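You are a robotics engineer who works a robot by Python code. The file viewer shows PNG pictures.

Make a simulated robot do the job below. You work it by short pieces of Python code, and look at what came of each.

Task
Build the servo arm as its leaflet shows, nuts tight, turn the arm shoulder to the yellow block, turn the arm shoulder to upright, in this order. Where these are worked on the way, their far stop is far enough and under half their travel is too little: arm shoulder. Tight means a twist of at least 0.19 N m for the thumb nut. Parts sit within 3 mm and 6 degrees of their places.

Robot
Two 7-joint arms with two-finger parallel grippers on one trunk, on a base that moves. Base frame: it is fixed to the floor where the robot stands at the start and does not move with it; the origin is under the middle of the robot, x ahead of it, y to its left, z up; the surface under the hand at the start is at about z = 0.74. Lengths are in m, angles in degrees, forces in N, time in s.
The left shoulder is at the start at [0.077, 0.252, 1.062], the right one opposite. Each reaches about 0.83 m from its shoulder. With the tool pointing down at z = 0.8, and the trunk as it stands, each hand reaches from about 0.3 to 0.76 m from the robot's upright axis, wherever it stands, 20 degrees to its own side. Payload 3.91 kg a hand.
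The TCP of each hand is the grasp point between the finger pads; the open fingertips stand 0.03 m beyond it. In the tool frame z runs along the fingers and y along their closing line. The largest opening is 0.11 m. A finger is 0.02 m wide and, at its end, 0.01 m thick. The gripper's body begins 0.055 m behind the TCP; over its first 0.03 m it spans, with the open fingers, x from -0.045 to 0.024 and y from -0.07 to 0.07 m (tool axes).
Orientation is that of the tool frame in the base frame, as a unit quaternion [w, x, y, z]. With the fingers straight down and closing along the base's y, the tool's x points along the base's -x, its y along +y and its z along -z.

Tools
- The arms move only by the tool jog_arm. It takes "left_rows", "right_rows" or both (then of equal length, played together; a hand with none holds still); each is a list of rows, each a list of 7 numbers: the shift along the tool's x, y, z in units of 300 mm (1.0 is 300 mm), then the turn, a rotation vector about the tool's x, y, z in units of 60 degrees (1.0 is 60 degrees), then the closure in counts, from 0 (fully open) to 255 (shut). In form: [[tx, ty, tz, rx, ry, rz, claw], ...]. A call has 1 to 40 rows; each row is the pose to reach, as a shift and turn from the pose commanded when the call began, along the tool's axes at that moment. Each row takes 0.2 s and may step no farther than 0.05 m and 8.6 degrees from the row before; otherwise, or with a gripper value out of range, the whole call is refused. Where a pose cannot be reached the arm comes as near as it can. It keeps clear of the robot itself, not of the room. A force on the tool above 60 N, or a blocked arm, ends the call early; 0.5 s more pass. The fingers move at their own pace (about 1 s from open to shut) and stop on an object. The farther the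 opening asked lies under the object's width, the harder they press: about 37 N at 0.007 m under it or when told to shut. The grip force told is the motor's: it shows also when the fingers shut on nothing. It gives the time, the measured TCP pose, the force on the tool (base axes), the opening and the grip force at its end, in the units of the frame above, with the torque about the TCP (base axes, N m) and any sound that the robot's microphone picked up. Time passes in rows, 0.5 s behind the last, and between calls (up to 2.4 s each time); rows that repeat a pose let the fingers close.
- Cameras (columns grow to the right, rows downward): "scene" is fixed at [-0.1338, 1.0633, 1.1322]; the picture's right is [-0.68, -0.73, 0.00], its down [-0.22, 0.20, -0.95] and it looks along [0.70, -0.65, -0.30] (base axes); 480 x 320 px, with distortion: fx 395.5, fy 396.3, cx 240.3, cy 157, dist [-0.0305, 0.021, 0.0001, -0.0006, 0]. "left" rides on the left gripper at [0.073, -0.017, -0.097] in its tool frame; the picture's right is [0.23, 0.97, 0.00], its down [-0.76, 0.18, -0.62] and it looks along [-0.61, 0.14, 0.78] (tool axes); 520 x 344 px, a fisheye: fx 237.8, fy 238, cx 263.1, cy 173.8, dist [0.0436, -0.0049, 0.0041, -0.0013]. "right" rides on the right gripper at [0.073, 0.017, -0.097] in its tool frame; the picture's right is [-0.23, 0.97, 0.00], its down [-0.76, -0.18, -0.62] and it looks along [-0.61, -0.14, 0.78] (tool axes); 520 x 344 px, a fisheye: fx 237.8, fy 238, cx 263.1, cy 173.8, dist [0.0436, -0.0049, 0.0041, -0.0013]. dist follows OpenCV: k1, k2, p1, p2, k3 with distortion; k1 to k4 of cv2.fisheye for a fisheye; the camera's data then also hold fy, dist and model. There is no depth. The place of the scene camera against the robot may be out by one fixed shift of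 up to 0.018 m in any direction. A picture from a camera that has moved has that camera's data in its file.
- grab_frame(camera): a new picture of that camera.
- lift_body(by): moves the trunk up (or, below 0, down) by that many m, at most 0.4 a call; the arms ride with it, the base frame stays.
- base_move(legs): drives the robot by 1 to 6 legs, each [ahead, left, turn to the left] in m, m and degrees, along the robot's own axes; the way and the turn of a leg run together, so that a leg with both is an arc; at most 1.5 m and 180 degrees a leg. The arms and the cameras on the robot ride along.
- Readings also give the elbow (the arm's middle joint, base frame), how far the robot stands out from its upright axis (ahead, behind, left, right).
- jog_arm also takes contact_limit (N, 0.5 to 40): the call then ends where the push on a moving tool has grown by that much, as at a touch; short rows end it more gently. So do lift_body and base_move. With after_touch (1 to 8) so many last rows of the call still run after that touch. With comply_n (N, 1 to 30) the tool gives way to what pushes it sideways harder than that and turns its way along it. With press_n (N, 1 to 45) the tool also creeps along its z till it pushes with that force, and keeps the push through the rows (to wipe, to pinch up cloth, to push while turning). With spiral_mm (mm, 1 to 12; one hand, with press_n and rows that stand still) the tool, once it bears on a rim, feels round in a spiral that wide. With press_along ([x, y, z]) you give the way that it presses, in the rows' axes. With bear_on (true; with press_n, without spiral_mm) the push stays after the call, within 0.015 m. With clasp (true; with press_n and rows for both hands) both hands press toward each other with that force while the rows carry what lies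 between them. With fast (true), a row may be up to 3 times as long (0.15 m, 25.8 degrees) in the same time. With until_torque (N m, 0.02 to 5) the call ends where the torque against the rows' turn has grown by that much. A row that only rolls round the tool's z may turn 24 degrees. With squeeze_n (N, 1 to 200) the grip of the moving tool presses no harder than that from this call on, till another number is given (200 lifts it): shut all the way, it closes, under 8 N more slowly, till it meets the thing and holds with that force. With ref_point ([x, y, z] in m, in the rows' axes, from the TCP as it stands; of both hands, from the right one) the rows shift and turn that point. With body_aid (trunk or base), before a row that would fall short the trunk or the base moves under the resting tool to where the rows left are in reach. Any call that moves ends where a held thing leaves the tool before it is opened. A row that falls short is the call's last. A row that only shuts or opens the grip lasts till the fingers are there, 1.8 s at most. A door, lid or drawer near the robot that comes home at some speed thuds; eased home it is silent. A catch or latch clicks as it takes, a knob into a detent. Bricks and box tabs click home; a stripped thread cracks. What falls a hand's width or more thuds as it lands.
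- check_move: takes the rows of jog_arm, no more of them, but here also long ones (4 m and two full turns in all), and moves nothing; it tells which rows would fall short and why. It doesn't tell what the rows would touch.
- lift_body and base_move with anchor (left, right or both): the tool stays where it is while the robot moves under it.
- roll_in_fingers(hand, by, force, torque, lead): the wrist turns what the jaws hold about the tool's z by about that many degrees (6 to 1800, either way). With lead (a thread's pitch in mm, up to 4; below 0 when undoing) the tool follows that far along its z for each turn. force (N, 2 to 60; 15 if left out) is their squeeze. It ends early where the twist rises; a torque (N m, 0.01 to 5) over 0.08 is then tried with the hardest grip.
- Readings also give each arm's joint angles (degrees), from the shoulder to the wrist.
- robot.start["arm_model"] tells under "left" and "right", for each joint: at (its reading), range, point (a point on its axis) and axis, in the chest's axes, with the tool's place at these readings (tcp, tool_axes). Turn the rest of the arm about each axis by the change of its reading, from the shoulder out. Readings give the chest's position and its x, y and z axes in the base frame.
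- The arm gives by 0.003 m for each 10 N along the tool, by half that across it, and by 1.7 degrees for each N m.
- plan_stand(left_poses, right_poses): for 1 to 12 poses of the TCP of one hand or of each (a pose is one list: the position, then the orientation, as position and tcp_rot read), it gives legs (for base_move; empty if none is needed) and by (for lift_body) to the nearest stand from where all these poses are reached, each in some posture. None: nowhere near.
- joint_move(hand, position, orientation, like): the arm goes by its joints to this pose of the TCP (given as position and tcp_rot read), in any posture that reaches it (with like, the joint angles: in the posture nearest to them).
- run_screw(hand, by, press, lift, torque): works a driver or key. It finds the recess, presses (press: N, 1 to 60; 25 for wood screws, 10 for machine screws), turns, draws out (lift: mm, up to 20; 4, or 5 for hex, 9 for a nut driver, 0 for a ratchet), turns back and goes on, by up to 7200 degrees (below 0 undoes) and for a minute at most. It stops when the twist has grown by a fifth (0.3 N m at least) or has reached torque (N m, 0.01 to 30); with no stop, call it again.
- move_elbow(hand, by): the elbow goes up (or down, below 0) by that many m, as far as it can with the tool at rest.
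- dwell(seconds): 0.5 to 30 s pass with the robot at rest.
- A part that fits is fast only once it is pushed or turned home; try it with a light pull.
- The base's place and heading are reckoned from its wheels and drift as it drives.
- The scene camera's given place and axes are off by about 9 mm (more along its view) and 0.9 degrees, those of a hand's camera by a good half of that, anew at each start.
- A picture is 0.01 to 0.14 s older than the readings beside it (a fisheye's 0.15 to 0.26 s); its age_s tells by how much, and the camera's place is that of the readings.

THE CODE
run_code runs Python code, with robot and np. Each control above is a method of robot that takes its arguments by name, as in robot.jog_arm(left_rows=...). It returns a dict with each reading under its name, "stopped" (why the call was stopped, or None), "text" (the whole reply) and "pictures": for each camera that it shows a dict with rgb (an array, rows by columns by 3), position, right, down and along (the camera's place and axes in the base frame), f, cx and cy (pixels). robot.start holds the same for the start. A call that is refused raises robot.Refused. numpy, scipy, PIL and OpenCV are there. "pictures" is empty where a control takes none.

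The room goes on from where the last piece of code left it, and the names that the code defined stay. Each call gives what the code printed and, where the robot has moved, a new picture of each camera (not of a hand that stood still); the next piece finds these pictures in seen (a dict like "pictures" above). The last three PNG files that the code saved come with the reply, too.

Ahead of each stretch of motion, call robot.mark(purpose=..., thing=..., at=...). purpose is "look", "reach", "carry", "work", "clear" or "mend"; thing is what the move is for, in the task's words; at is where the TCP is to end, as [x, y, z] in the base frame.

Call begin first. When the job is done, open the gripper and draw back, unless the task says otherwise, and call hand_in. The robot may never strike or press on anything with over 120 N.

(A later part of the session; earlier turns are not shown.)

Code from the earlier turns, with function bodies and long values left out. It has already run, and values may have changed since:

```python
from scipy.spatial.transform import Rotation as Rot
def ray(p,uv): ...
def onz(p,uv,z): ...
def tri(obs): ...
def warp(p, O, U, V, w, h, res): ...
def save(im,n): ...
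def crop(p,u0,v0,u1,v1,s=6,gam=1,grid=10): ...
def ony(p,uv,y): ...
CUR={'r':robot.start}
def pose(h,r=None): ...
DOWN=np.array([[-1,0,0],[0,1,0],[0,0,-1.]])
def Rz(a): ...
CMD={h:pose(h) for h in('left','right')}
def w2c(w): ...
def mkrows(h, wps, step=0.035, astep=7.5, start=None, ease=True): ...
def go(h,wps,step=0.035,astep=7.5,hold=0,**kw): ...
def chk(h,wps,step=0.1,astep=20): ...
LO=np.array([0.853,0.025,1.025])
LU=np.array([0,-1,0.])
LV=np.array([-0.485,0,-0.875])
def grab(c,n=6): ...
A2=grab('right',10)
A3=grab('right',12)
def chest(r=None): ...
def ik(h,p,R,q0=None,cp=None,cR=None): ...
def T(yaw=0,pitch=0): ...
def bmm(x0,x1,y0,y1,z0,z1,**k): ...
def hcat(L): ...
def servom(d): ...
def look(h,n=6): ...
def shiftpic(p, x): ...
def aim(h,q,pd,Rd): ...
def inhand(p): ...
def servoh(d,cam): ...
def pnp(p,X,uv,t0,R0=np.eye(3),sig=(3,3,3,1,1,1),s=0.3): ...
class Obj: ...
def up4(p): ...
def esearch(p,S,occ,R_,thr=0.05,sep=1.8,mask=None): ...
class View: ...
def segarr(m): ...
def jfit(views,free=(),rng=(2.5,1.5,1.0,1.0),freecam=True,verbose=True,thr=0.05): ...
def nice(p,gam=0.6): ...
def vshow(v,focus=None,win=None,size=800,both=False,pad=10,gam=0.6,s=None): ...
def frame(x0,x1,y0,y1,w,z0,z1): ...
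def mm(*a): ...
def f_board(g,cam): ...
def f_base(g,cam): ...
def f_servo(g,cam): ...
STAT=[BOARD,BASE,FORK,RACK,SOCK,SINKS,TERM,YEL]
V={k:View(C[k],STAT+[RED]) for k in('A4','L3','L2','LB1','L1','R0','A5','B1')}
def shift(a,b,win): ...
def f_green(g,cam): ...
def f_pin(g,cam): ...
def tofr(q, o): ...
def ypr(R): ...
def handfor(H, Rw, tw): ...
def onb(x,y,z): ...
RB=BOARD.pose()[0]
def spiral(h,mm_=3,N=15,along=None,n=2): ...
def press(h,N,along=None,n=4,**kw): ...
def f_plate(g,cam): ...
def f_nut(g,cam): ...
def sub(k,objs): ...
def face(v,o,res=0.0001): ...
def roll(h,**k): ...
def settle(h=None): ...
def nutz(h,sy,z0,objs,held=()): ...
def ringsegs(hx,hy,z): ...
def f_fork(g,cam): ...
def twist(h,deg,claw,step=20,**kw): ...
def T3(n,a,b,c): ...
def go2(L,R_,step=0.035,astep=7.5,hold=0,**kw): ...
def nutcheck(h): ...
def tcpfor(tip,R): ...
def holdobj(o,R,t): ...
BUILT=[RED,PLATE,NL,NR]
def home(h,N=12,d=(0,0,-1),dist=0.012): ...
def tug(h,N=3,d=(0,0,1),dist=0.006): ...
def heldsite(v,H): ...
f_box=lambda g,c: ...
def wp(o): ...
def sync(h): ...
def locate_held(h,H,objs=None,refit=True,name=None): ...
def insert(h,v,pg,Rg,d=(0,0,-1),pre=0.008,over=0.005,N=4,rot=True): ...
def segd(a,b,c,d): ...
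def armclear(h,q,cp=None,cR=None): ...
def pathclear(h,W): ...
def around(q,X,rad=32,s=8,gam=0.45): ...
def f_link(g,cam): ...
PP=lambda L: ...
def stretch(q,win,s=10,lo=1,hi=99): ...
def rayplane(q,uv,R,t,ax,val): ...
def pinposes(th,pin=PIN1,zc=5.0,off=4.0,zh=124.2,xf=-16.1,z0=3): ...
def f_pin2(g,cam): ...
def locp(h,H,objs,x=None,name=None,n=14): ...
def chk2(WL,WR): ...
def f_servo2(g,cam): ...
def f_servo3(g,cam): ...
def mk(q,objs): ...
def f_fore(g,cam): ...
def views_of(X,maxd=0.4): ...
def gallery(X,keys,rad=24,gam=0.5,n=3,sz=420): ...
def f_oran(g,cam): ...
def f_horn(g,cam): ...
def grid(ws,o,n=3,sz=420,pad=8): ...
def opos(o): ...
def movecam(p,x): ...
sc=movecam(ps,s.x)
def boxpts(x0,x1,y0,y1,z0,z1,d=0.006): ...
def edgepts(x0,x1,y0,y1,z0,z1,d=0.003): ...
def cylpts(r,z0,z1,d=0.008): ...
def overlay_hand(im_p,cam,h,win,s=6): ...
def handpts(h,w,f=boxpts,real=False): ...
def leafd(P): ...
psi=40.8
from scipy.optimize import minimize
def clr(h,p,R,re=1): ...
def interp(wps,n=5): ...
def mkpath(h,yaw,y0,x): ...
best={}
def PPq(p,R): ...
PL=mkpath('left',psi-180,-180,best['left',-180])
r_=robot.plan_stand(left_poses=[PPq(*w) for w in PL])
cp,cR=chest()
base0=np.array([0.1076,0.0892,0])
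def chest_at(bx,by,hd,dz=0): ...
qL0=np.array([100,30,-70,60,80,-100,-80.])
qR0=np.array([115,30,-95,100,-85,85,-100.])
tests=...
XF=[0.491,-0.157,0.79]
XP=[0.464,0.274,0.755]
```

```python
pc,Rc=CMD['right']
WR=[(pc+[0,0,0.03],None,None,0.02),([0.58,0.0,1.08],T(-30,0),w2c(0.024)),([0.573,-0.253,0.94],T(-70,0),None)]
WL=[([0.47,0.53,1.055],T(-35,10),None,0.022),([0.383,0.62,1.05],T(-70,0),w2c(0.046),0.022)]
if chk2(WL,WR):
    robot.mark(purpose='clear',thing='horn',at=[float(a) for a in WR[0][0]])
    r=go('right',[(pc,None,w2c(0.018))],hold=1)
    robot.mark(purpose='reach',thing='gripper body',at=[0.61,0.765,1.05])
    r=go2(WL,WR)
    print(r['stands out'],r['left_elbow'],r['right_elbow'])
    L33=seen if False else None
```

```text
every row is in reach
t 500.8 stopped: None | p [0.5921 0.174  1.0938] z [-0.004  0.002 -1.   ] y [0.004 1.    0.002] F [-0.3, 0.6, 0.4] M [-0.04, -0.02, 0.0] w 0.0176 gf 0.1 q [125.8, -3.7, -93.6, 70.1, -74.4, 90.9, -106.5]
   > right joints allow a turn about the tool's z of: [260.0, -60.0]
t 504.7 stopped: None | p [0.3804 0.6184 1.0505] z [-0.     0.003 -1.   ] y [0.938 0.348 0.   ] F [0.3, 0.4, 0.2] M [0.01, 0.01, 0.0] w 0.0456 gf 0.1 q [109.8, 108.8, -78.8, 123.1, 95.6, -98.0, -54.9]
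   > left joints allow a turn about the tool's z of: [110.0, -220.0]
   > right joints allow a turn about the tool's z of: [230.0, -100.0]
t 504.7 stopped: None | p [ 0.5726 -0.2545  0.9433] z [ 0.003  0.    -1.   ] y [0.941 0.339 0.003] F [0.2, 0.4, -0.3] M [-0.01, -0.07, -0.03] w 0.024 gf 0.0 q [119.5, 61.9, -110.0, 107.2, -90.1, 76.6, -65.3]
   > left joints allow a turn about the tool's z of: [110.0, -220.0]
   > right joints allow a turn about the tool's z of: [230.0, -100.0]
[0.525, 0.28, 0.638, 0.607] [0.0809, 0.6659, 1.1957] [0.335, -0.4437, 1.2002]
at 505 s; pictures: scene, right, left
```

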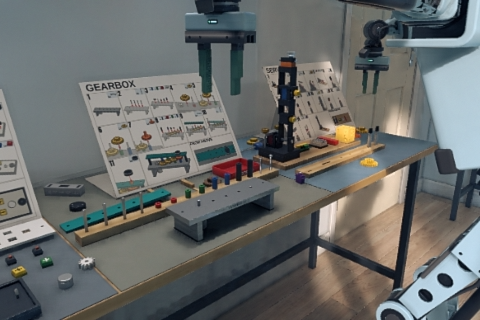

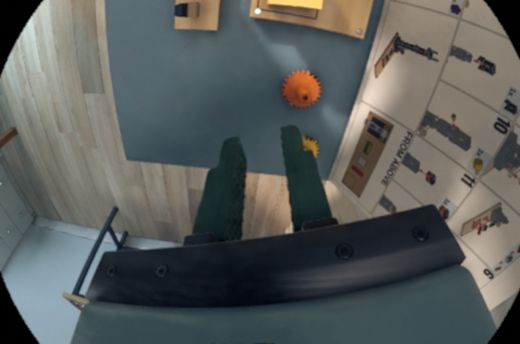

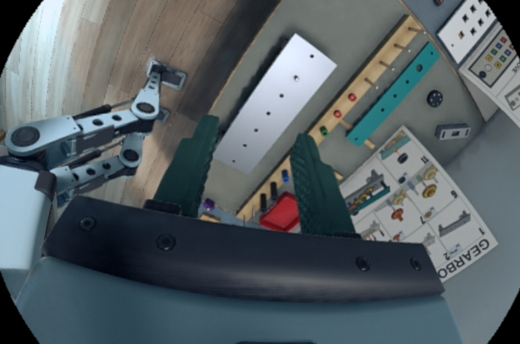

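```python
L33=look('left',16); R34=look('right',16); S2=grab('scene',20)
save(hcat([warp(R34,LO+LU*0.275+LV*0.215,LU,LV,0.07,0.09,0.0001),warp(R34,LO+LU*0.275+LV*0.125,LU,LV,0.14,0.09,0.0001)]),'a.png')
save(crop(nice(L33,0.6),400,70,500,170,10),'b.png')
print(onz(L33,[(165,75)],0.0), tri([(L33,(168,78)),(V['L28'].q,(172,52))]))
```

```text
[[0.10642873 0.18624613 0.        ]] (array([0.14383219, 0.21608161, 0.08174918]), [1.6, 1.6])
at 505 s; pictures: b.png
```

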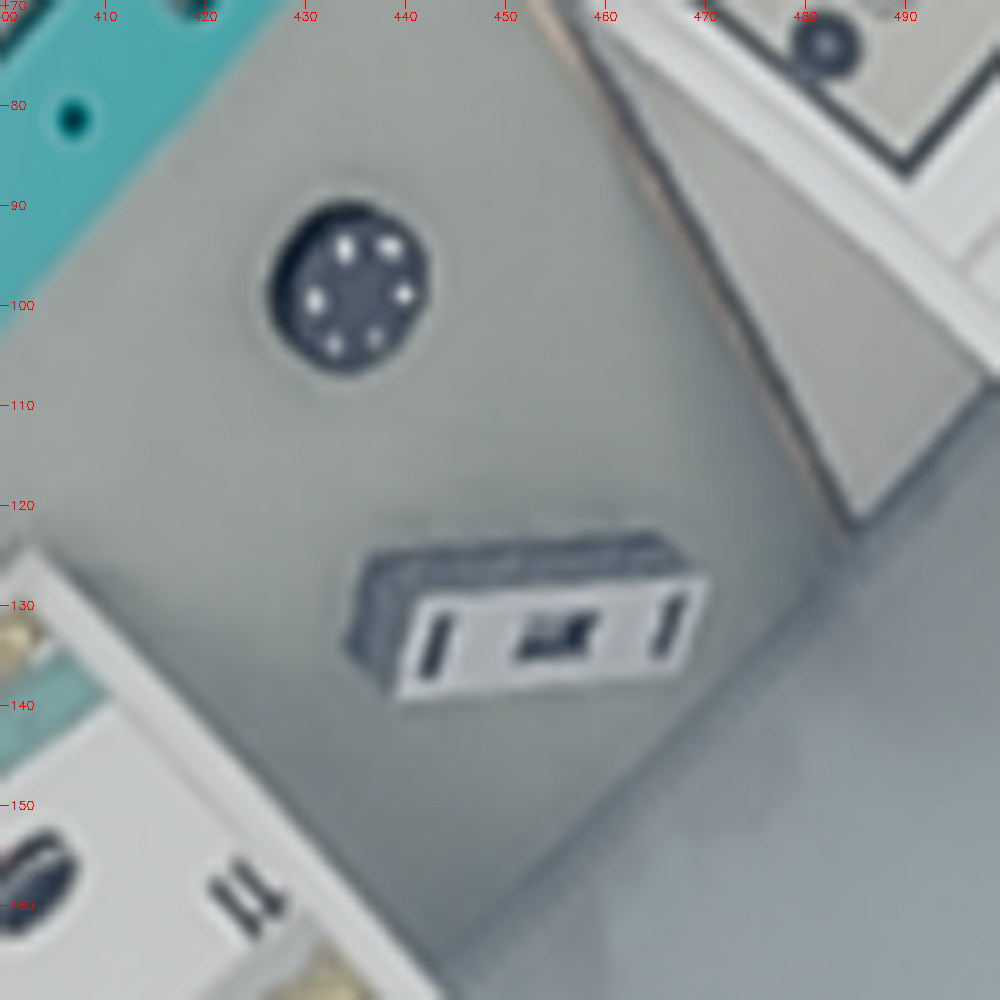

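```python
def rect(x0,x1,y0,y1,z): return [(mm(x0,y0,z),mm(x1,y0,z)),(mm(x1,y0,z),mm(x1,y1,z)),(mm(x1,y1,z),mm(x0,y1,z)),(mm(x0,y1,z),mm(x0,y0,z))]
def f_body(g,cam):
    return [bmm(-g.hx,g.hx,-g.hy,g.hy,0,g.H)],rect(g.sx-g.sa,g.sx+g.sa,-g.sb,g.sb,g.H+.02)+rect(-g.sx-g.sa,-g.sx+g.sa,-g.sb,g.sb,g.H+.02)+rect(g.px-g.pa,g.px+g.pa,-g.pb,g.pb,g.H+.02)
BODY=Obj(f_body,x=(819,4),y=(755.5,4),z=(740.8,0),yaw=(40.8,3),hx=(46,2),hy=(15,1.5),H=(21,2),sx=(38,2),sa=(3,.7),sb=(10,1.5),px=(0,1),pa=(12,1),pb=(6.7,1))
c4=onz(L33,[(441.3,129),(470.3,127.3),(467,137),(439,139.7)],0.762); print(c4,c4.mean(0))
BODY.set(x=(c4.mean(0)[0]*1e3,3),y=(c4.mean(0)[1]*1e3,3))
w1=mk(L33,[BODY]); jfit([w1],[BODY],rng=(2,1.5,1,1),freecam=False)
save(vshow(w1,focus=[BODY],both=True),'b.png')
im=hcat([warp(R34,LO+LU*0.275+LV*0.215,LU,LV,0.07,0.09,0.0001),warp(R34,LO+LU*0.275+LV*0.125,LU,LV,0.07,0.09,0.0001)]); save(im,'c.png')
print('gear BL',onz(L33,[(403,124)],0.743),'jog foot',onz(L33,[(485,124)],0.741),'knob',onz(L33,[(435,99)],0.757))
```

```text
[[0.77291674 0.74077661 0.762     ]
 [0.84290669 0.80165576 0.762     ]
 [0.86010982 0.78174596 0.762     ]
 [0.79280983 0.72163664 0.762     ]] [0.81718577 0.76145374 0.762     ]
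   x=817.31(0.7) y=761.72(0.5) yaw=41.71(0.6) hx=46.37(0.8) hy=13.33(0.2) H=21.10(0.6) sx=37.10(0.9) sa=3.06(0.4) sb=10.00(1.5) px=0.00(1.0) pa=12.00(1.0) pb=6.12(0.5)
view 0 [-0. -0.  0. -0. -0. -0.] sd [0. 0. 0. 0. 0. 0.] n 62 med 0.06
gear BL [[0.69830504 0.685268   0.743     ]] jog foot [[0.90588556 0.84920398 0.741     ]] knob [[0.70253568 0.770213   0.757     ]]
at 505 s; pictures: b.png, c.png
```

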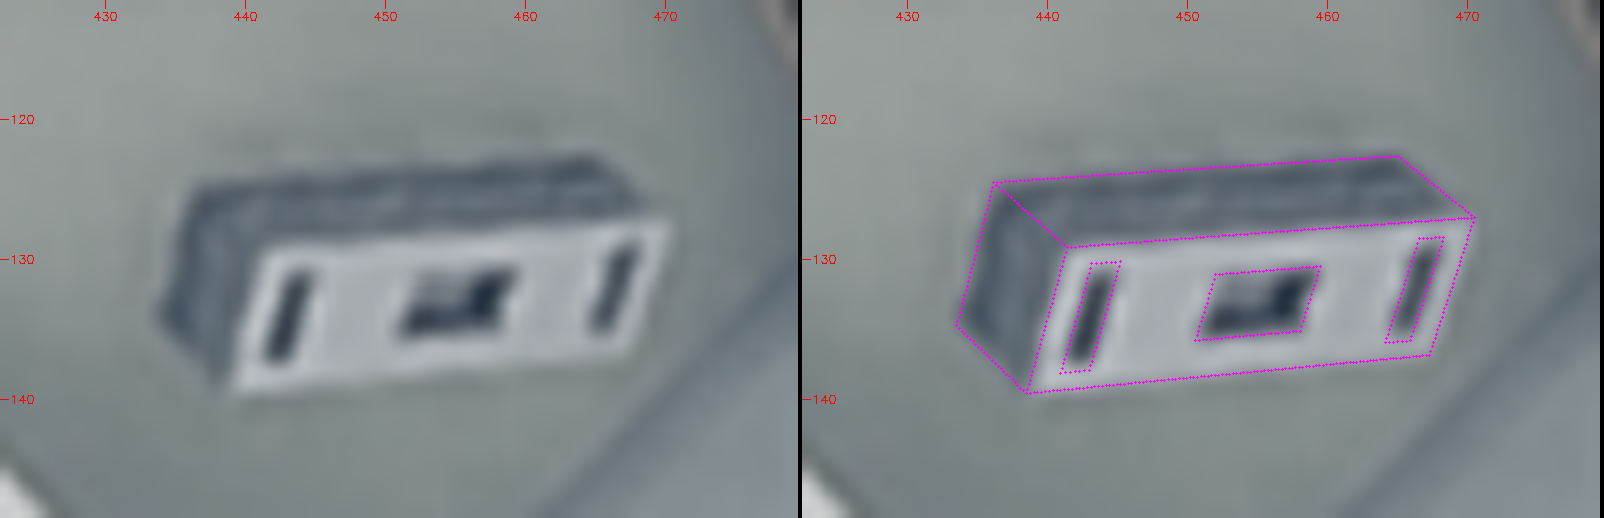

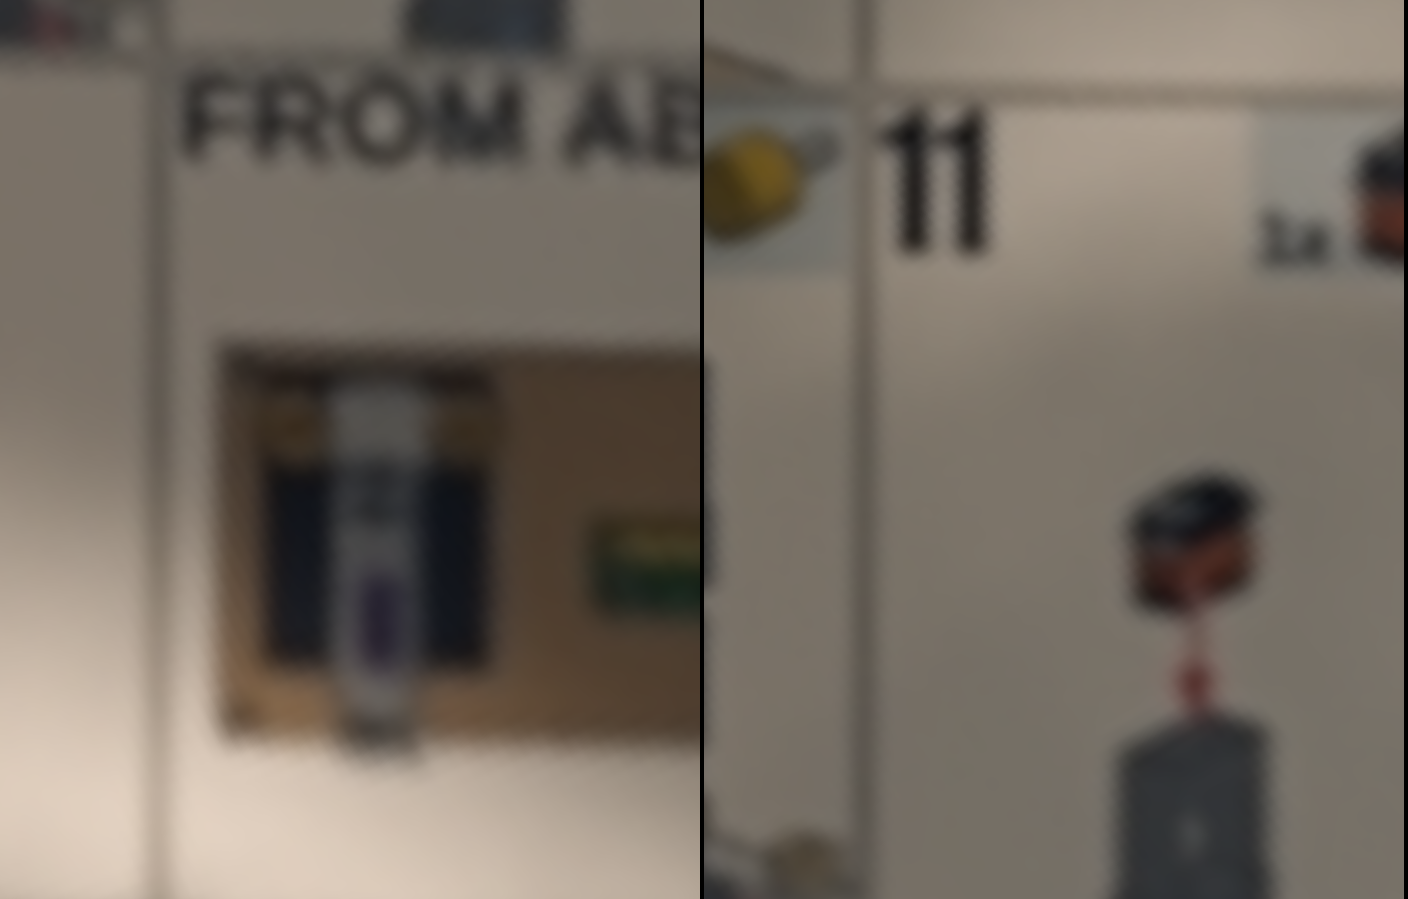

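```python
robot.mark(purpose='reach',thing='gripper body',at=[0.61,0.765,1.05])
r=robot.base_move(legs=[[0.014,0.279,-20]]); CUR['r']=r; print(r['text']); sync('left'); sync('right')
L34=look('left',16); R35=look('right',12); S3=grab('scene',12)
w2=View(L34,[BODY],sig=(8,8,1,.5,.2,.2)); save(vshow(w2,focus=[BODY],both=True,pad=40),'a.png')
w3=View(R35,STAT+BUILT,sig=(8,8,1,.5,.2,.2)); save(vshow(w3,win=(0,0,520,344),size=1040),'b.png')
```

```text
time: 507.9
left_position: [0.6079, 0.7629, 1.0526]
left_tcp_rot: [-0.001, 0.707, 0.708, 0.002]
left_ft_force: [0.4, 0.2, -0.3]
left_moment: [0.02, 0.01, -0.01]
left_gripper_width: 0.0456
left_finger_force: 0.1
left_joint angles: [109.8, 108.8, -78.8, 123.1, 95.6, -98.0, -54.9]
left_elbow: [0.3436, 0.9125, 1.1942]
right_position: [0.4867, -0.1212, 0.9409]
right_tcp_rot: [0.001, 0.708, 0.706, 0.0]
right_ft_force: [0.0, -0.2, 0.0]
right_moment: [-0.02, -0.02, -0.02]
right_gripper_width: 0.024
right_finger_force: 0.0
right_joint angles: [119.4, 61.8, -110.0, 107.2, -90.2, 76.6, -65.3]
right_elbow: [0.203, -0.2191, 1.2032]
trunk travel left (down, up): [-0.446, 0.069]
robot x, y, heading: [0.1692, 0.3625, -20.6]
stands out: [0.525, 0.28, 0.637, 0.607]
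chest position: [0.1989, 0.3517, 1.1951]
chest axes: [[0.8743, -0.3225, -0.3627], [0.3462, 0.9382, 0.0004], [0.3402, -0.1259, 0.9319]]
at 508 s; pictures: scene, right, left, a.png, b.png
```

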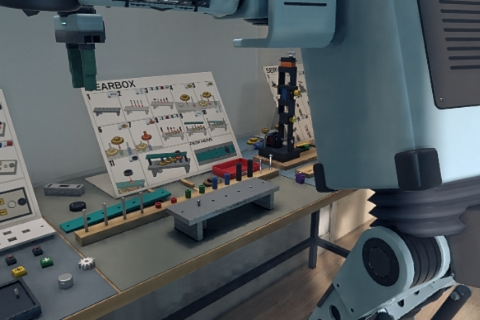

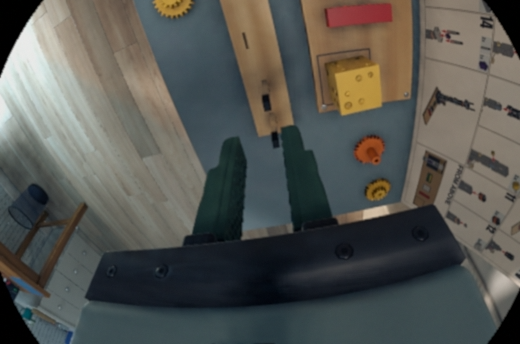

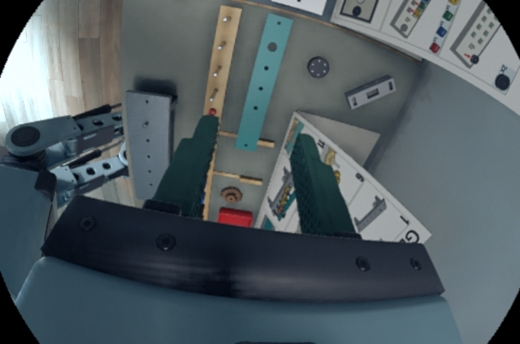

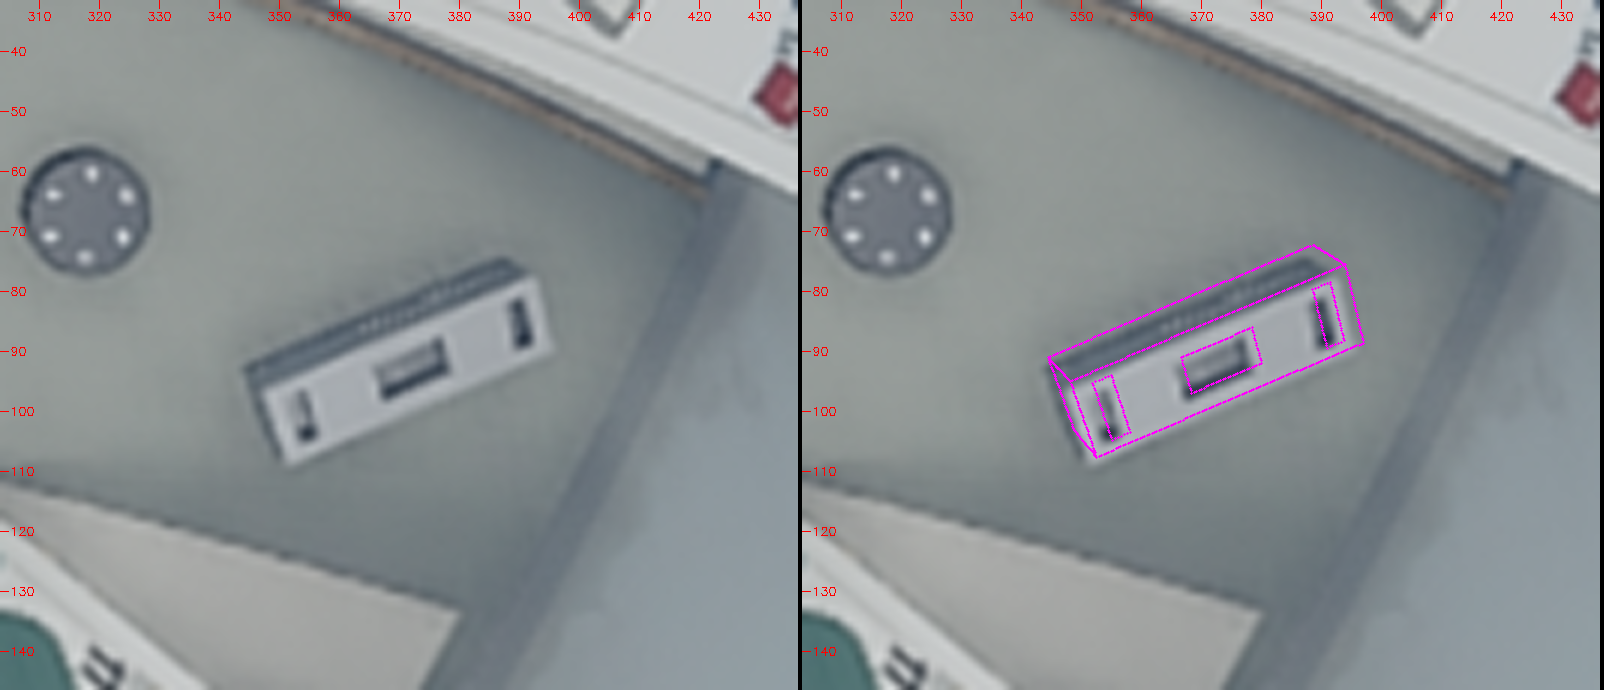

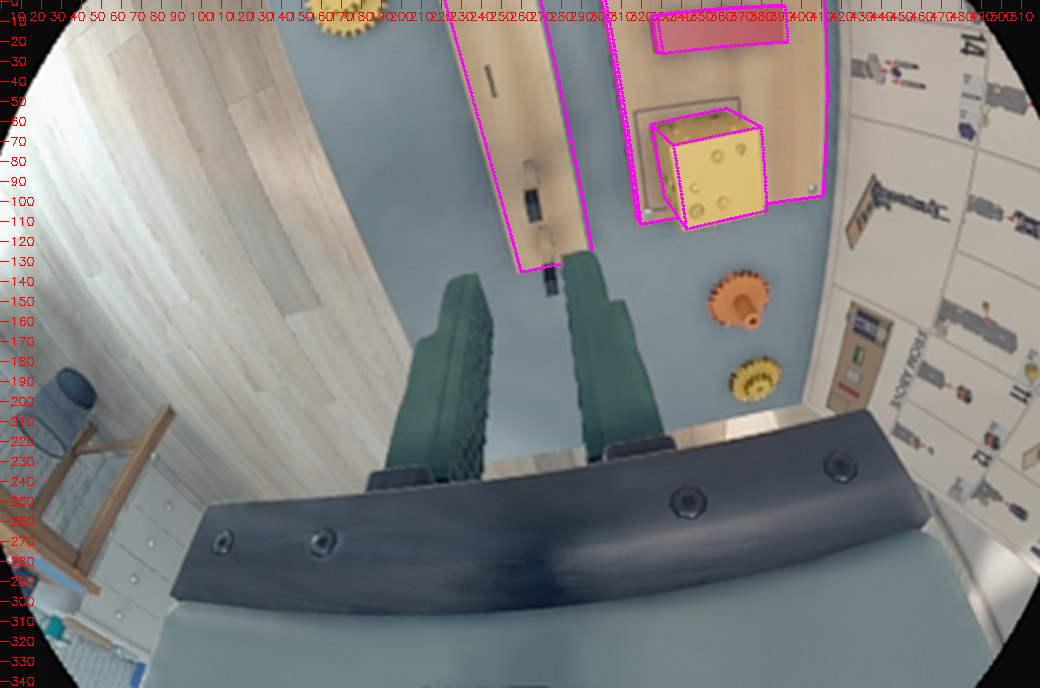

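```python
jfit([w3],rng=(3,2,1.5,1)); V['R35']=w3
BODY.set(sb=(8,1.5),sa=(2.7,.7))
w1=View(L33,[BODY],sig=(3,3,1.5,.3,.2,.2)); w2=View(L34,[BODY],sig=(.01,.01,.5,.01,.01,.01)); jfit([w1,w2],[BODY],rng=(3,2,1.5,1,1)); V['L34']=w2
save(vshow(w2,focus=[BODY],both=True,pad=10),'a.png')
save(crop(nice(L34,0.6),280,0,520,260,4),'b.png')
q=w2.q
print('gear BL',onz(q,[(295.5,110.5)],0.743),'gear foot back',onz(q,[(380.5,133)],0.742),'jog BR',onz(q,[(331,20)],0.743),'jog foot',onz(q,[(422,60)],0.742))
print('gear top',tri([(q,(430.5,234)),(L33,(496,246))]))
```

```text
view 0 [ 2.69  0.77 -1.47  0.04  0.04 -0.09] sd [0.47 0.55 0.28 0.07 0.09 0.11] n 452 med 0.13
   x=816.17(0.4) y=758.50(0.2) yaw=41.68(0.3) hx=45.97(0.3) hy=13.20(0.1) H=21.42(0.5) sx=37.14(0.2) sa=3.22(0.2) sb=8.00(1.5) px=-0.12(0.4) pa=11.76(0.3) pb=6.21(0.2)
view 0 [-0.23 -1.6  -0.21 -0.15  0.03 -0.04] sd [2.2  2.   1.37 0.22 0.15 0.18] n 59 med 0.07
view 1 [ 0.    0.    0.02  0.   -0.    0.  ] sd [0.01 0.01 0.49 0.01 0.01 0.01] n 122 med 0.06
gear BL [[0.69710062 0.68065855 0.743     ]] gear foot back [[0.8864707  0.68145113 0.742     ]] jog BR [[0.70661427 0.85162111 0.743     ]] jog foot [[0.90010577 0.85136692 0.742     ]]
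gear top (array([0.84192503, 0.67930566, 1.00752034]), [1.7, 1.7])
at 508 s; pictures: a.png, b.png
```

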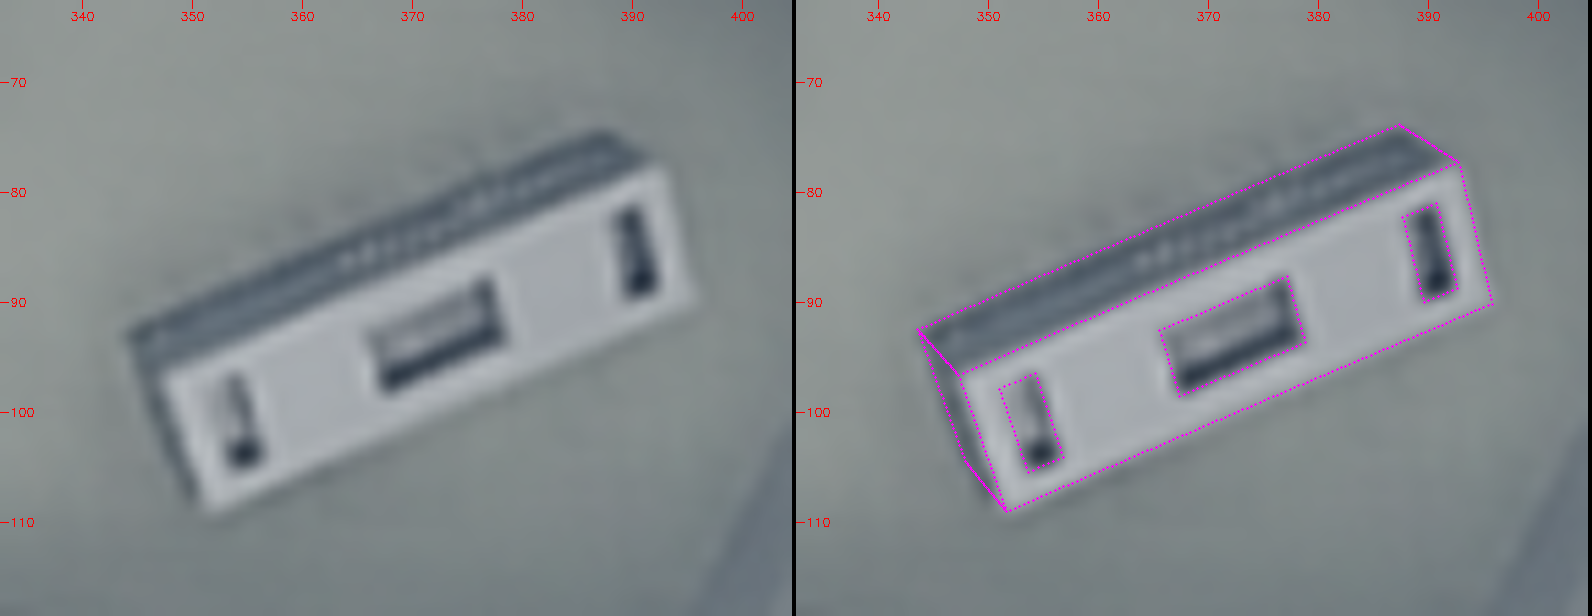

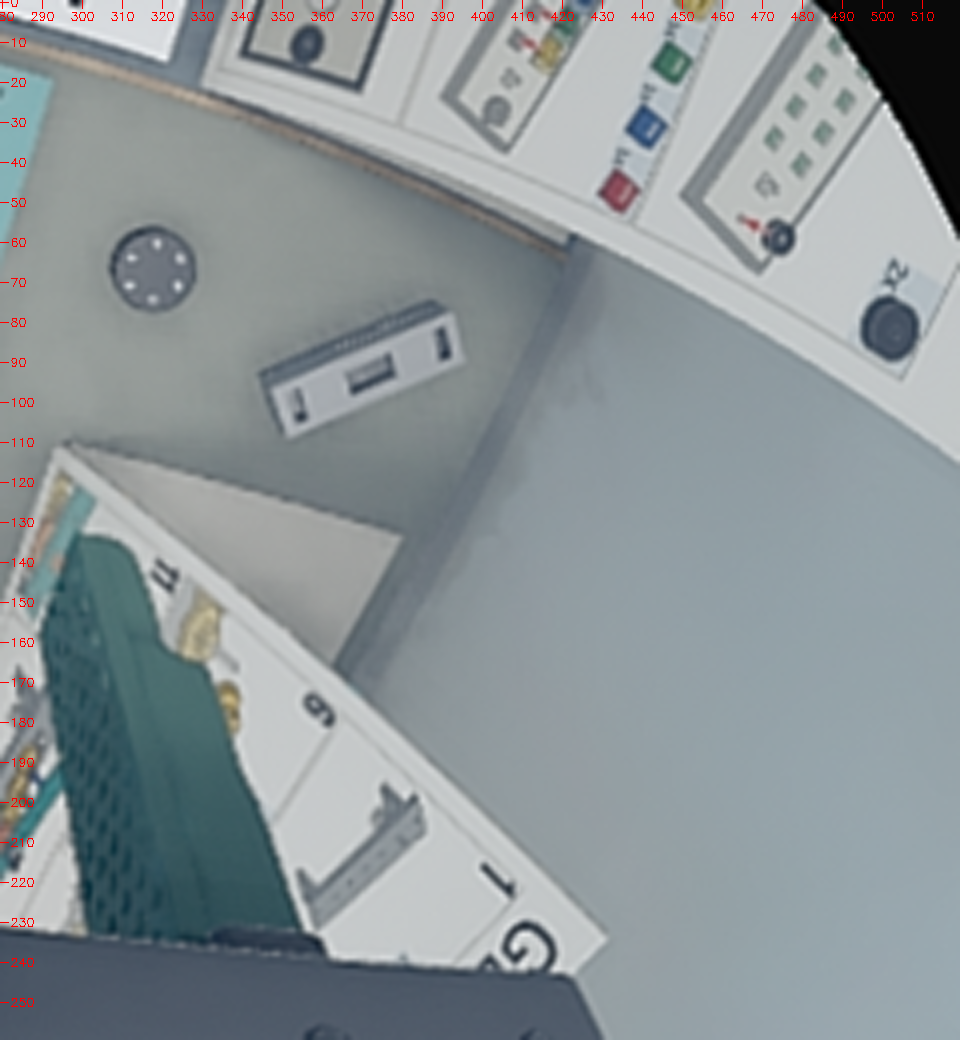

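```python
LEAF=[(np.array([0.697,0.742]),np.array([0.844,1.009]),0.265,0.682),(np.array([0.705,0.742]),np.array([0.853,1.009]),0.850,1.25)]
def leafd(P):
    out=[]
    for a,b,y0,y1 in LEAF:
        d=b-a; t=np.clip(((P[:,[0,2]]-a)@d)/(d@d),0,1); dxz=np.linalg.norm(P[:,[0,2]]-a-t[:,None]*d,axis=1); dy=np.maximum(0,np.maximum(y0-P[:,1],P[:,1]-y1)); out.append(np.hypot(dxz,dy).min()-0.002)
    out.append(0.912-P[:,0].max()); return np.array(out)
cB=opos(BODY); psi=BODY.v['yaw']; uB=np.array([np.cos(np.radians(psi)),np.sin(np.radians(psi)),0])
h,yaw,y0='left',psi-180,-180
f=lambda x:-min(clr(h,p,R).min() for p,R in interp(mkpath(h,yaw,y0,x),4))+1e-4*max(0,abs(x[1])-12)+1e-3*max(0,30-x[4])+2e-5*(abs(x[5]-20)+abs(x[8]-20)*.3)
bs=None
for p0,o0 in((-4,0),(0,0),(4,-6),(0,-6)):
    x0=np.array([p0,o0,-33,10,40,15,p0,769,12,-5.]); s=minimize(f,x0,method='Nelder-Mead',options=dict(maxfev=900,initial_simplex=np.vstack([x0,x0+np.eye(10)*5])))
    if bs is None or s.fun<bs.fun: bs=s
PL=mkpath(h,yaw,y0,bs.x); print(np.round(bs.x,1),-bs.fun)
print([np.round(clr(h,p,R)*1e3).astype(int).tolist() for p,R in interp(PL,2)])
print([np.round(clr(h,p,R,0)*1e3).astype(int).tolist() for p,R in interp(PL,2)])
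Win=[([0.645,0.768,0.98],T(-135,-3),None),(PL[3][0],PL[3][1],None),(PL[2][0],PL[2][1],None,0.02)]
print([np.round(clr(h,p,R)*1e3).astype(int).tolist() for p,R in interp([pose('left')]+[(np.array(w[0]),w[1]) for w in Win],3)])
pathclear('left',Win+[(*PL[1],None),(*PL[0],None)]); chk('left',Win+[(*PL[1],None),(*PL[0],None)])
```

```text
[  4.2 -13.7 -33.4   9.7  40.9  25.7   9.4 767.3   0.2   1.9] 0.019969709360563928
[[20, 34, 20], [21, 34, 20], [22, 33, 20], [23, 25, 21], [21, 20, 24], [35, 20, 56], [70, 56, 95], [114, 100, 135], [159, 149, 175]]
[[20, 24, 20], [21, 24, 20], [22, 25, 20], [9, 16, 21], [-1, 10, 24], [21, 20, 56], [70, 56, 95], [114, 100, 135], [159, 149, 175]]
[[195, 204, 248], [174, 186, 232], [155, 171, 219], [135, 159, 198], [110, 118, 158], [88, 83, 123], [70, 56, 95], [45, 25, 68], [36, 24, 45], [21, 20, 24]]
[0.645 0.768 0.98 ] [ 104.  104.  -88.  118.   86.  -85. -100.] 0.0 [0.441 0.535] [0.37  0.909 1.196]
[0.7   0.767 0.9  ] [  98.   92.  -94.  101.   88.  -75. -150.] 0.0 [0.441 0.544] [0.435 0.889 1.182]
[0.774 0.76  0.816] [  90.   71.  -95.   68.  100.  -71. -140.] 0.0 [0.441 0.564] [0.528 0.824 1.136]
[0.807 0.751 0.797] [  89.   66.  -95.   62.   98.  -65. -125.] 0.0 [0.441 0.551] [0.545 0.804 1.124]
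[0.807 0.751 0.775] [  86.   64.  -95.   58.   99.  -63. -126.] 0.0 [0.441 0.551] [0.548 0.796 1.112]
every row is in reach
at 508 s; pictures: scene
```

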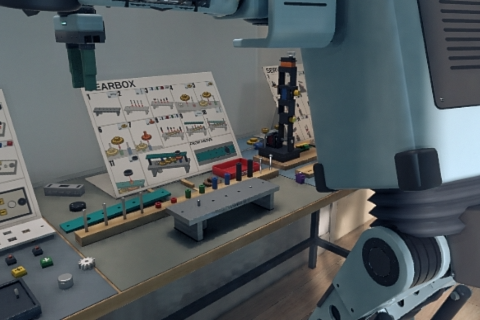

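```python
def f2(x):
    x=x.copy(); x[1]=-9; return f(x)
s=minimize(f2,bs.x,method='Nelder-Mead',options=dict(maxfev=700,initial_simplex=np.vstack([bs.x,bs.x+np.eye(10)*3]))); xb=s.x.copy(); xb[1]=-9
PL=mkpath(h,yaw,y0,xb); print(np.round(xb,1)); print([np.round(clr(h,p,R)*1e3).astype(int).tolist() for p,R in interp(PL,2)])
gB,RBg=PL[0]
assert min(clr(h,p,R).min() for p,R in interp(PL,4))>0.016
robot.mark(purpose='reach',thing='gripper body',at=[float(a) for a in gB])
r=go('left',[([0.645,0.768,0.98],T(-135,-3),None),(PL[3][0],PL[3][1],w2c(0.044))])
sync('left')
r=go('left',[(PL[2][0],PL[2][1],None,0.012),(PL[1][0],PL[1][1],None,0.012)],astep=3,contact_limit=5,hold=2)
p=look('left',12); v=View(p,[BODY],sig=(2,2,1.5,.25,.25,.25)); jfit([v],rng=(4,2.5,1.5,1)); V['L35']=v
save(vshow(v,focus=[BODY],both=True,pad=15),'a.png'); ps=grab('scene',10); save(crop(ps,0,70,160,230,6,gam=0.7),'b.png')
```

```text
[  2.5  -9.  -33.4   7.   42.4  25.8   8.8 767.3   1.5   4. ]
[[20, 34, 20], [20, 33, 20], [21, 32, 20], [24, 25, 20], [20, 21, 22], [34, 21, 54], [70, 51, 91], [114, 94, 131], [155, 143, 171]]
t 510.8 stopped: None | p [0.6996 0.769  0.898 ] z [-0.072 -0.001 -0.997] y [ 0.026 -1.    -0.001] F [0.1, 0.3, -0.4] M [0.02, 0.0, -0.01] w 0.0448 gf 0.1 q [97.1, 90.6, -93.2, 99.0, 89.5, -76.4, -150.0]
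   > left joints allow a turn about the tool's z of: [20.0, -320.0]
t 517.7 stopped: None | p [0.8115 0.7526 0.7982] z [-0.029 -0.03  -0.999] y [ 0.667 -0.745  0.003] F [0.2, -0.7, 0.1] M [0.02, 0.04, 0.03] w 0.0448 gf 0.1 q [90.2, 66.2, -97.3, 62.3, 97.5, -63.8, -123.6]
   > left joints allow a turn about the tool's z of: [40.0, -290.0]
view 0 [-1.23 -0.3  -1.72 -0.02  0.04  0.15] sd [0.37 0.35 0.3  0.08 0.16 0.16] n 454 med 0.25
at 518 s; pictures: scene, left, a.png, b.png
```

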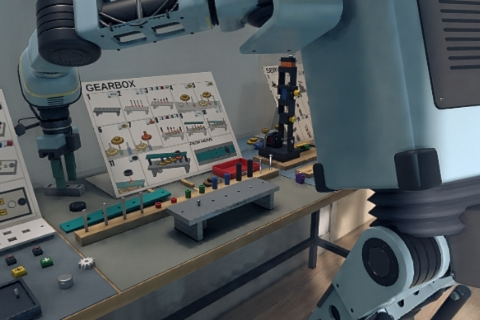

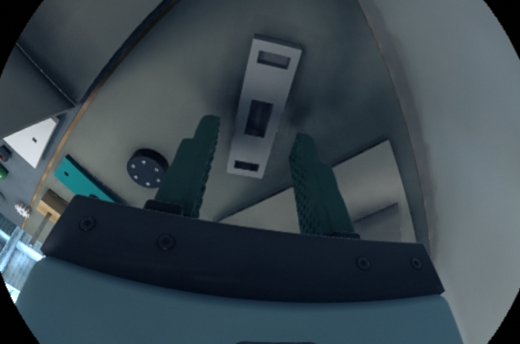

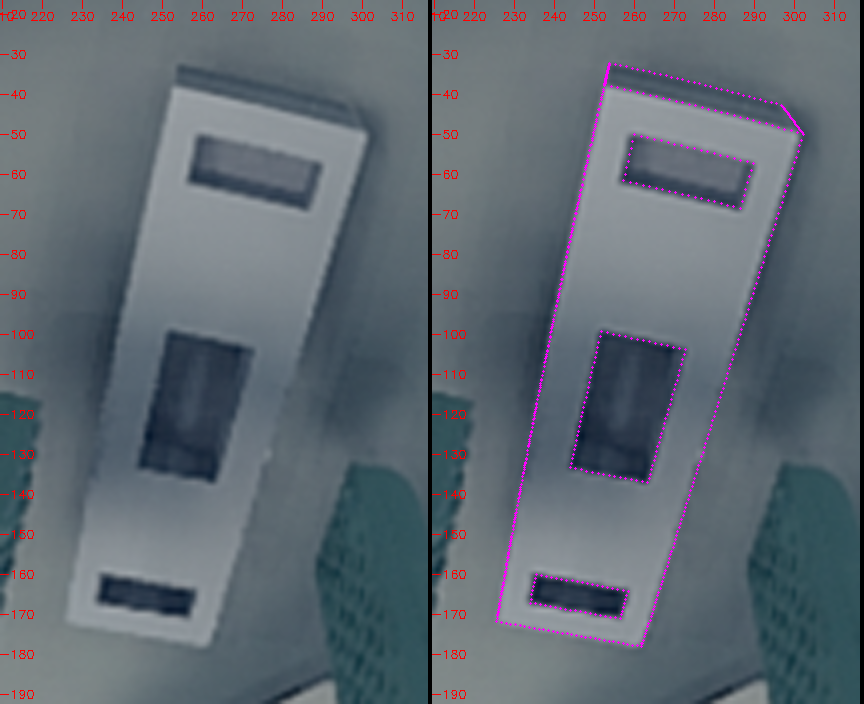

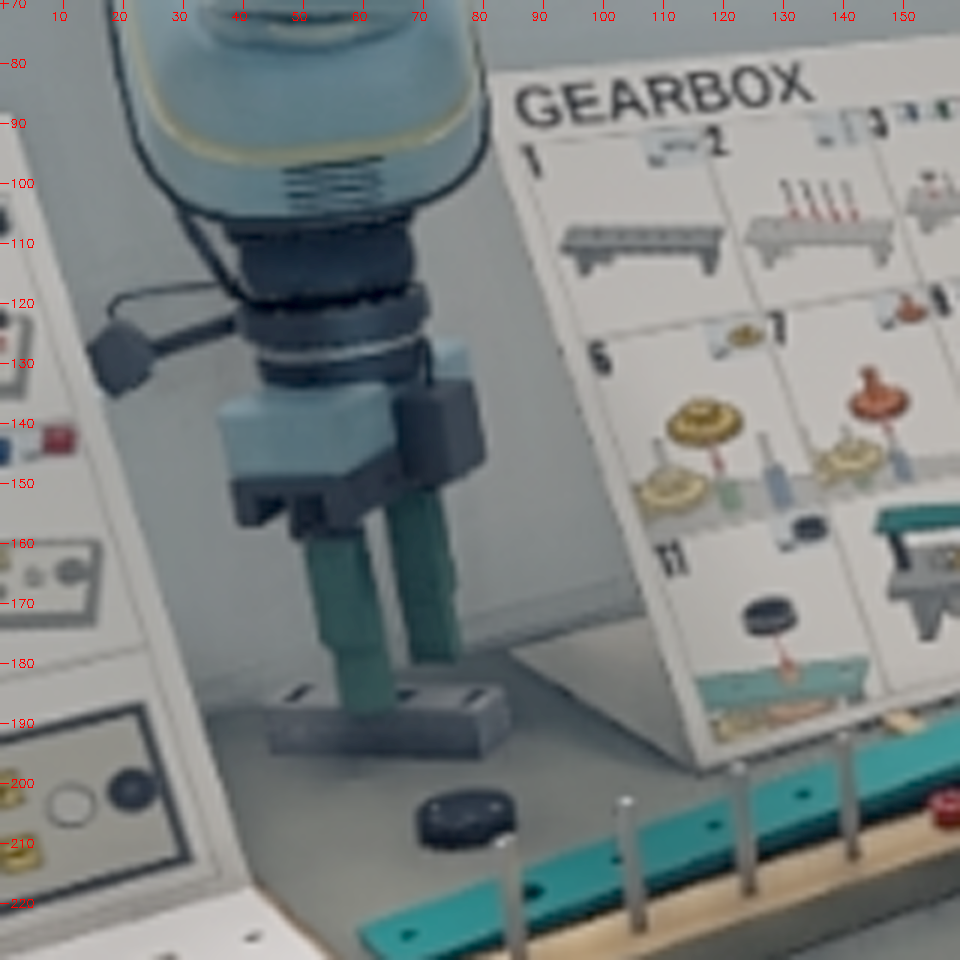

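```python
p_,R_=pose('left')
def axd(uv):
    d=ray(sc,[uv])[0]; d/=np.linalg.norm(d); a=-R_[:,2]; n=np.cross(d,a); n/=np.linalg.norm(n)
    t=np.linalg.lstsq(np.stack([d,-a],1),p_-sc['position'],rcond=None)[0]; return round(float((sc['position']-p_)@n),4),round(t[1],3)
for uv in[(81,88),(19,80),(80,95),(23,97),(78,75),(18,70),(70.5,120),(39.5,122),(56,186),(14,128)]: print(uv,axd(uv))
save(crop(ps,0,0,160,130,6,gam=0.7),'b.png')
print(v.q['tp'],gB,CUR['r']['left_elbow'])
```

```text
(81, 88) (0.0624, np.float64(0.201))
(19, 80) (-0.0651, np.float64(0.232))
(80, 95) (0.0576, np.float64(0.185))
(23, 97) (-0.0643, np.float64(0.194))
(78, 75) (0.0604, np.float64(0.232))
(18, 70) (-0.063, np.float64(0.254))
(70.5, 120) (0.0269, np.float64(0.127))
(39.5, 122) (-0.041, np.float64(0.132))
(56, 186) (-0.0331, np.float64(-0.032))
(14, 128) (-0.0955, np.float64(0.127))
[0.81002354 0.75180068 0.79703037] [0.8104001  0.75336551 0.77501369] [0.5447, 0.8028, 1.1249]
at 518 s; pictures: b.png
```

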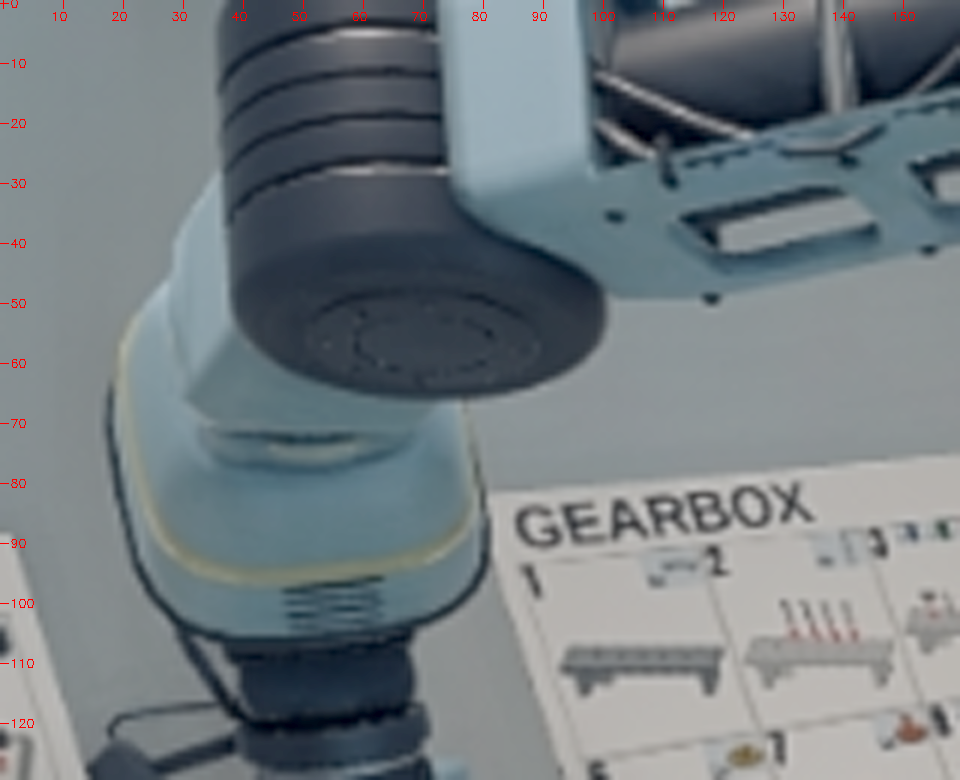

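```python
w=View(v.p,[BODY],x=v.x); B_=dict(BODY.sd)
for k in('x','y','yaw'): BODY.sd[k]=0
jfit([w,V['L34']],[BODY],rng=(1.5,1,1)); v=w
pc,Rc=aim('left',v.q,gB,RBg)
r=go('left',[(pc+[0,0,0.008],Rc,None,0.014),(pc,Rc,w2c(0.036),0.008)],hold=1)
r=go('left',[(pc,Rc,255)],squeeze_n=12)
r=go('left',[(pc,Rc,255)],squeeze_n=40,hold=1)
p=look('left',10); R_,t_=tofr(dict(tp=gB,tR=RBg),BODY); HG=holdobj(BODY,R_,t_)
for k in('x','z'): HG.sd[k]=1.5
vh=View(inhand(p),[HG]); jfit([vh],[HG],freecam=False,rng=(3,2,1,1)); save(vshow(vh,focus=[HG],both=True),'b.png'); print(t_)
```

```text
hx=46.07(0.2) hy=13.01(0.1) H=21.65(0.4) sx=37.13(0.1) sa=3.45(0.0) sb=8.44(0.1) px=0.05(0.1) pa=11.96(0.1) pb=6.37(0.1)
view 0 [-0.86 -0.06 -1.6  -0.1   0.1   0.02] sd [0.45 0.45 0.71 0.06 0.18 0.18] n 477 med 0.13
view 1 [ 0.    0.    0.24  0.   -0.    0.  ] sd [0.01 0.01 0.35 0.01 0.01 0.01] n 129 med 0.11
t 518.7 stopped: None | p [0.81   0.7539 0.7749] z [-0.034 -0.03  -0.999] y [ 0.666 -0.746 -0.   ] F [0.5, -0.2, 0.4] M [0.04, -0.01, 0.0] w 0.0356 gf 0.1 q [87.2, 63.9, -96.8, 58.6, 98.6, -61.7, -125.6]
   > left joints allow a turn about the tool's z of: [40.0, -300.0]
t 519.9 stopped: None | p [0.81   0.7538 0.775 ] z [-0.034 -0.03  -0.999] y [ 0.666 -0.746 -0.   ] F [0.3, 0.7, 0.4] M [-0.01, 0.0, -0.03] w 0.0259 gf 10.8 q [87.2, 63.9, -96.8, 58.6, 98.6, -61.7, -125.5]
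   > left joints allow a turn about the tool's z of: [40.0, -300.0]
t 520.4 stopped: None | p [0.81   0.7538 0.775 ] z [-0.034 -0.03  -0.999] y [ 0.666 -0.746 -0.   ] F [0.1, 0.3, 0.0] M [0.03, 0.05, 0.03] w 0.0253 gf 36.4 q [87.2, 63.9, -96.8, 58.6, 98.6, -61.7, -125.5]
   > left joints allow a turn about the tool's z of: [40.0, -300.0]
   x=-9.75(0.1) y=-0.02(0.1) z=-33.40(0.1) yaw=-180.01(0.1) pitch=-2.68(0.1) roll=-0.19(0.2)
view 0 [ 0.  0. -0.  0. -0. -0.] sd [0. 0. 0. 0. 0. 0.] n 431 med 0.13
[-0.00923164 -0.         -0.03383887]
at 520 s; pictures: scene, left, b.png
```

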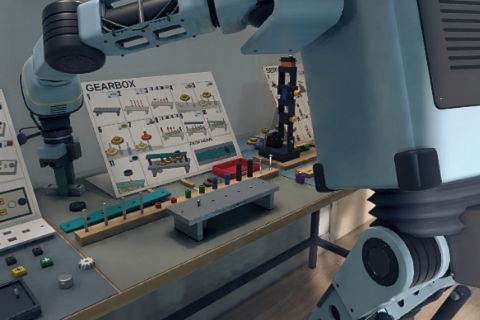

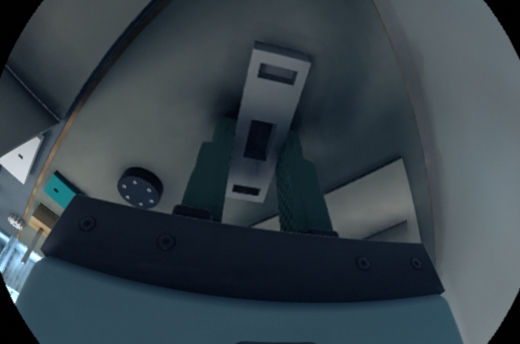

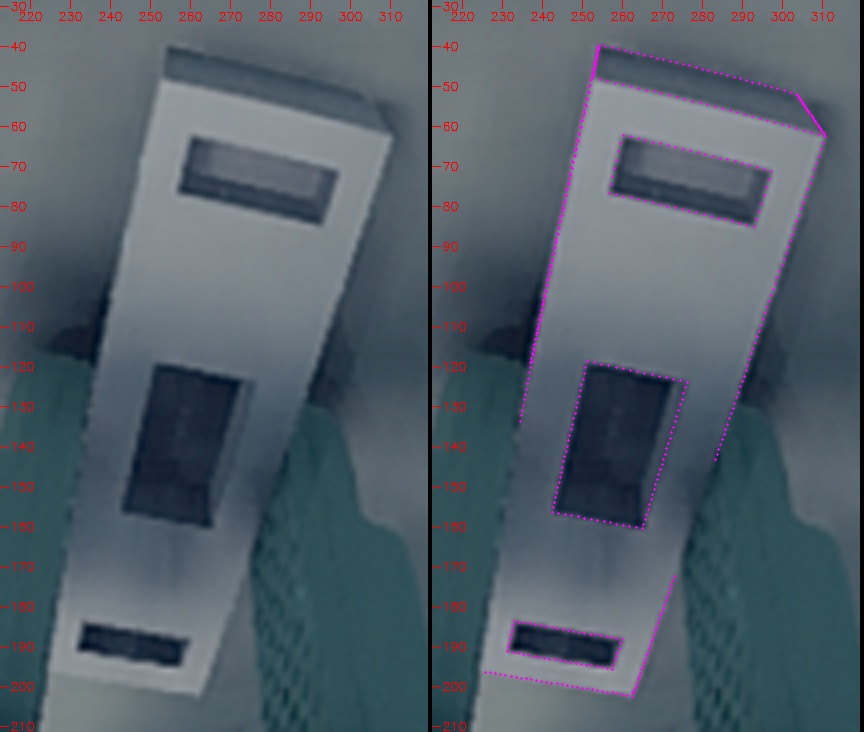

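```python
gG,RG=handfor(HG,RB,onb(-10.2,0.2,309.8)); print(gG,ypr(RG@DOWN))
Wo=[(PL[1][0],PL[1][1],None,0.012),(PL[2][0],PL[2][1],None,0.016),(PL[3][0],PL[3][1],None,0.025)]
Wc=[([0.63,0.69,1.0],RG,None),([0.59,0.45,1.12],RG,None),(gG+[0,0.06,0.035],RG,None),(gG+[0,0,0.02],RG,None,0.022)]
pathclear('left',Wo+Wc); chk('left',Wo+Wc+[(gG,RG,None)])
rows,_=mkrows('left',Wo+Wc,0.035,5); print(len(rows))
```

```text
[0.58278141 0.17479531 1.09898461] [179.88  -2.68  -0.19]
[0.81  0.753 0.797] [  90.   66.  -97.   61.   97.  -64. -124.] 0.0 [0.442 0.554] [0.544 0.803 1.127]
[0.777 0.76  0.817] [  91.   70.  -96.   67.  100.  -71. -140.] 0.0 [0.442 0.56 ] [0.531 0.819 1.137]
[0.7   0.767 0.9  ] [  95.   90.  -91.   99.   89.  -76. -150.] 0.0 [0.442 0.54 ] [0.444 0.884 1.18 ]
[0.63 0.69 1.  ] [ 102.   96.  -82.  124.   92.  -91. -132.] 0.0 [0.442 0.465] [0.413 0.896 1.194]
[0.59 0.45 1.12] [ 122.   55.  -79.  126.  110. -102.  -86.] 0.0 [0.441 0.3  ] [0.588 0.748 1.235]
[0.583 0.235 1.134] [124.  17. -83.  96. 106. -99. -78.] 0.0 [0.333 0.193] [0.624 0.536 1.265]
[0.583 0.175 1.119] [123.   7. -85.  85. 104. -98. -80.] 0.0 [0.281 0.167] [0.612 0.479 1.26 ]
every row is in reach
34
at 520 s; pictures: scene
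```

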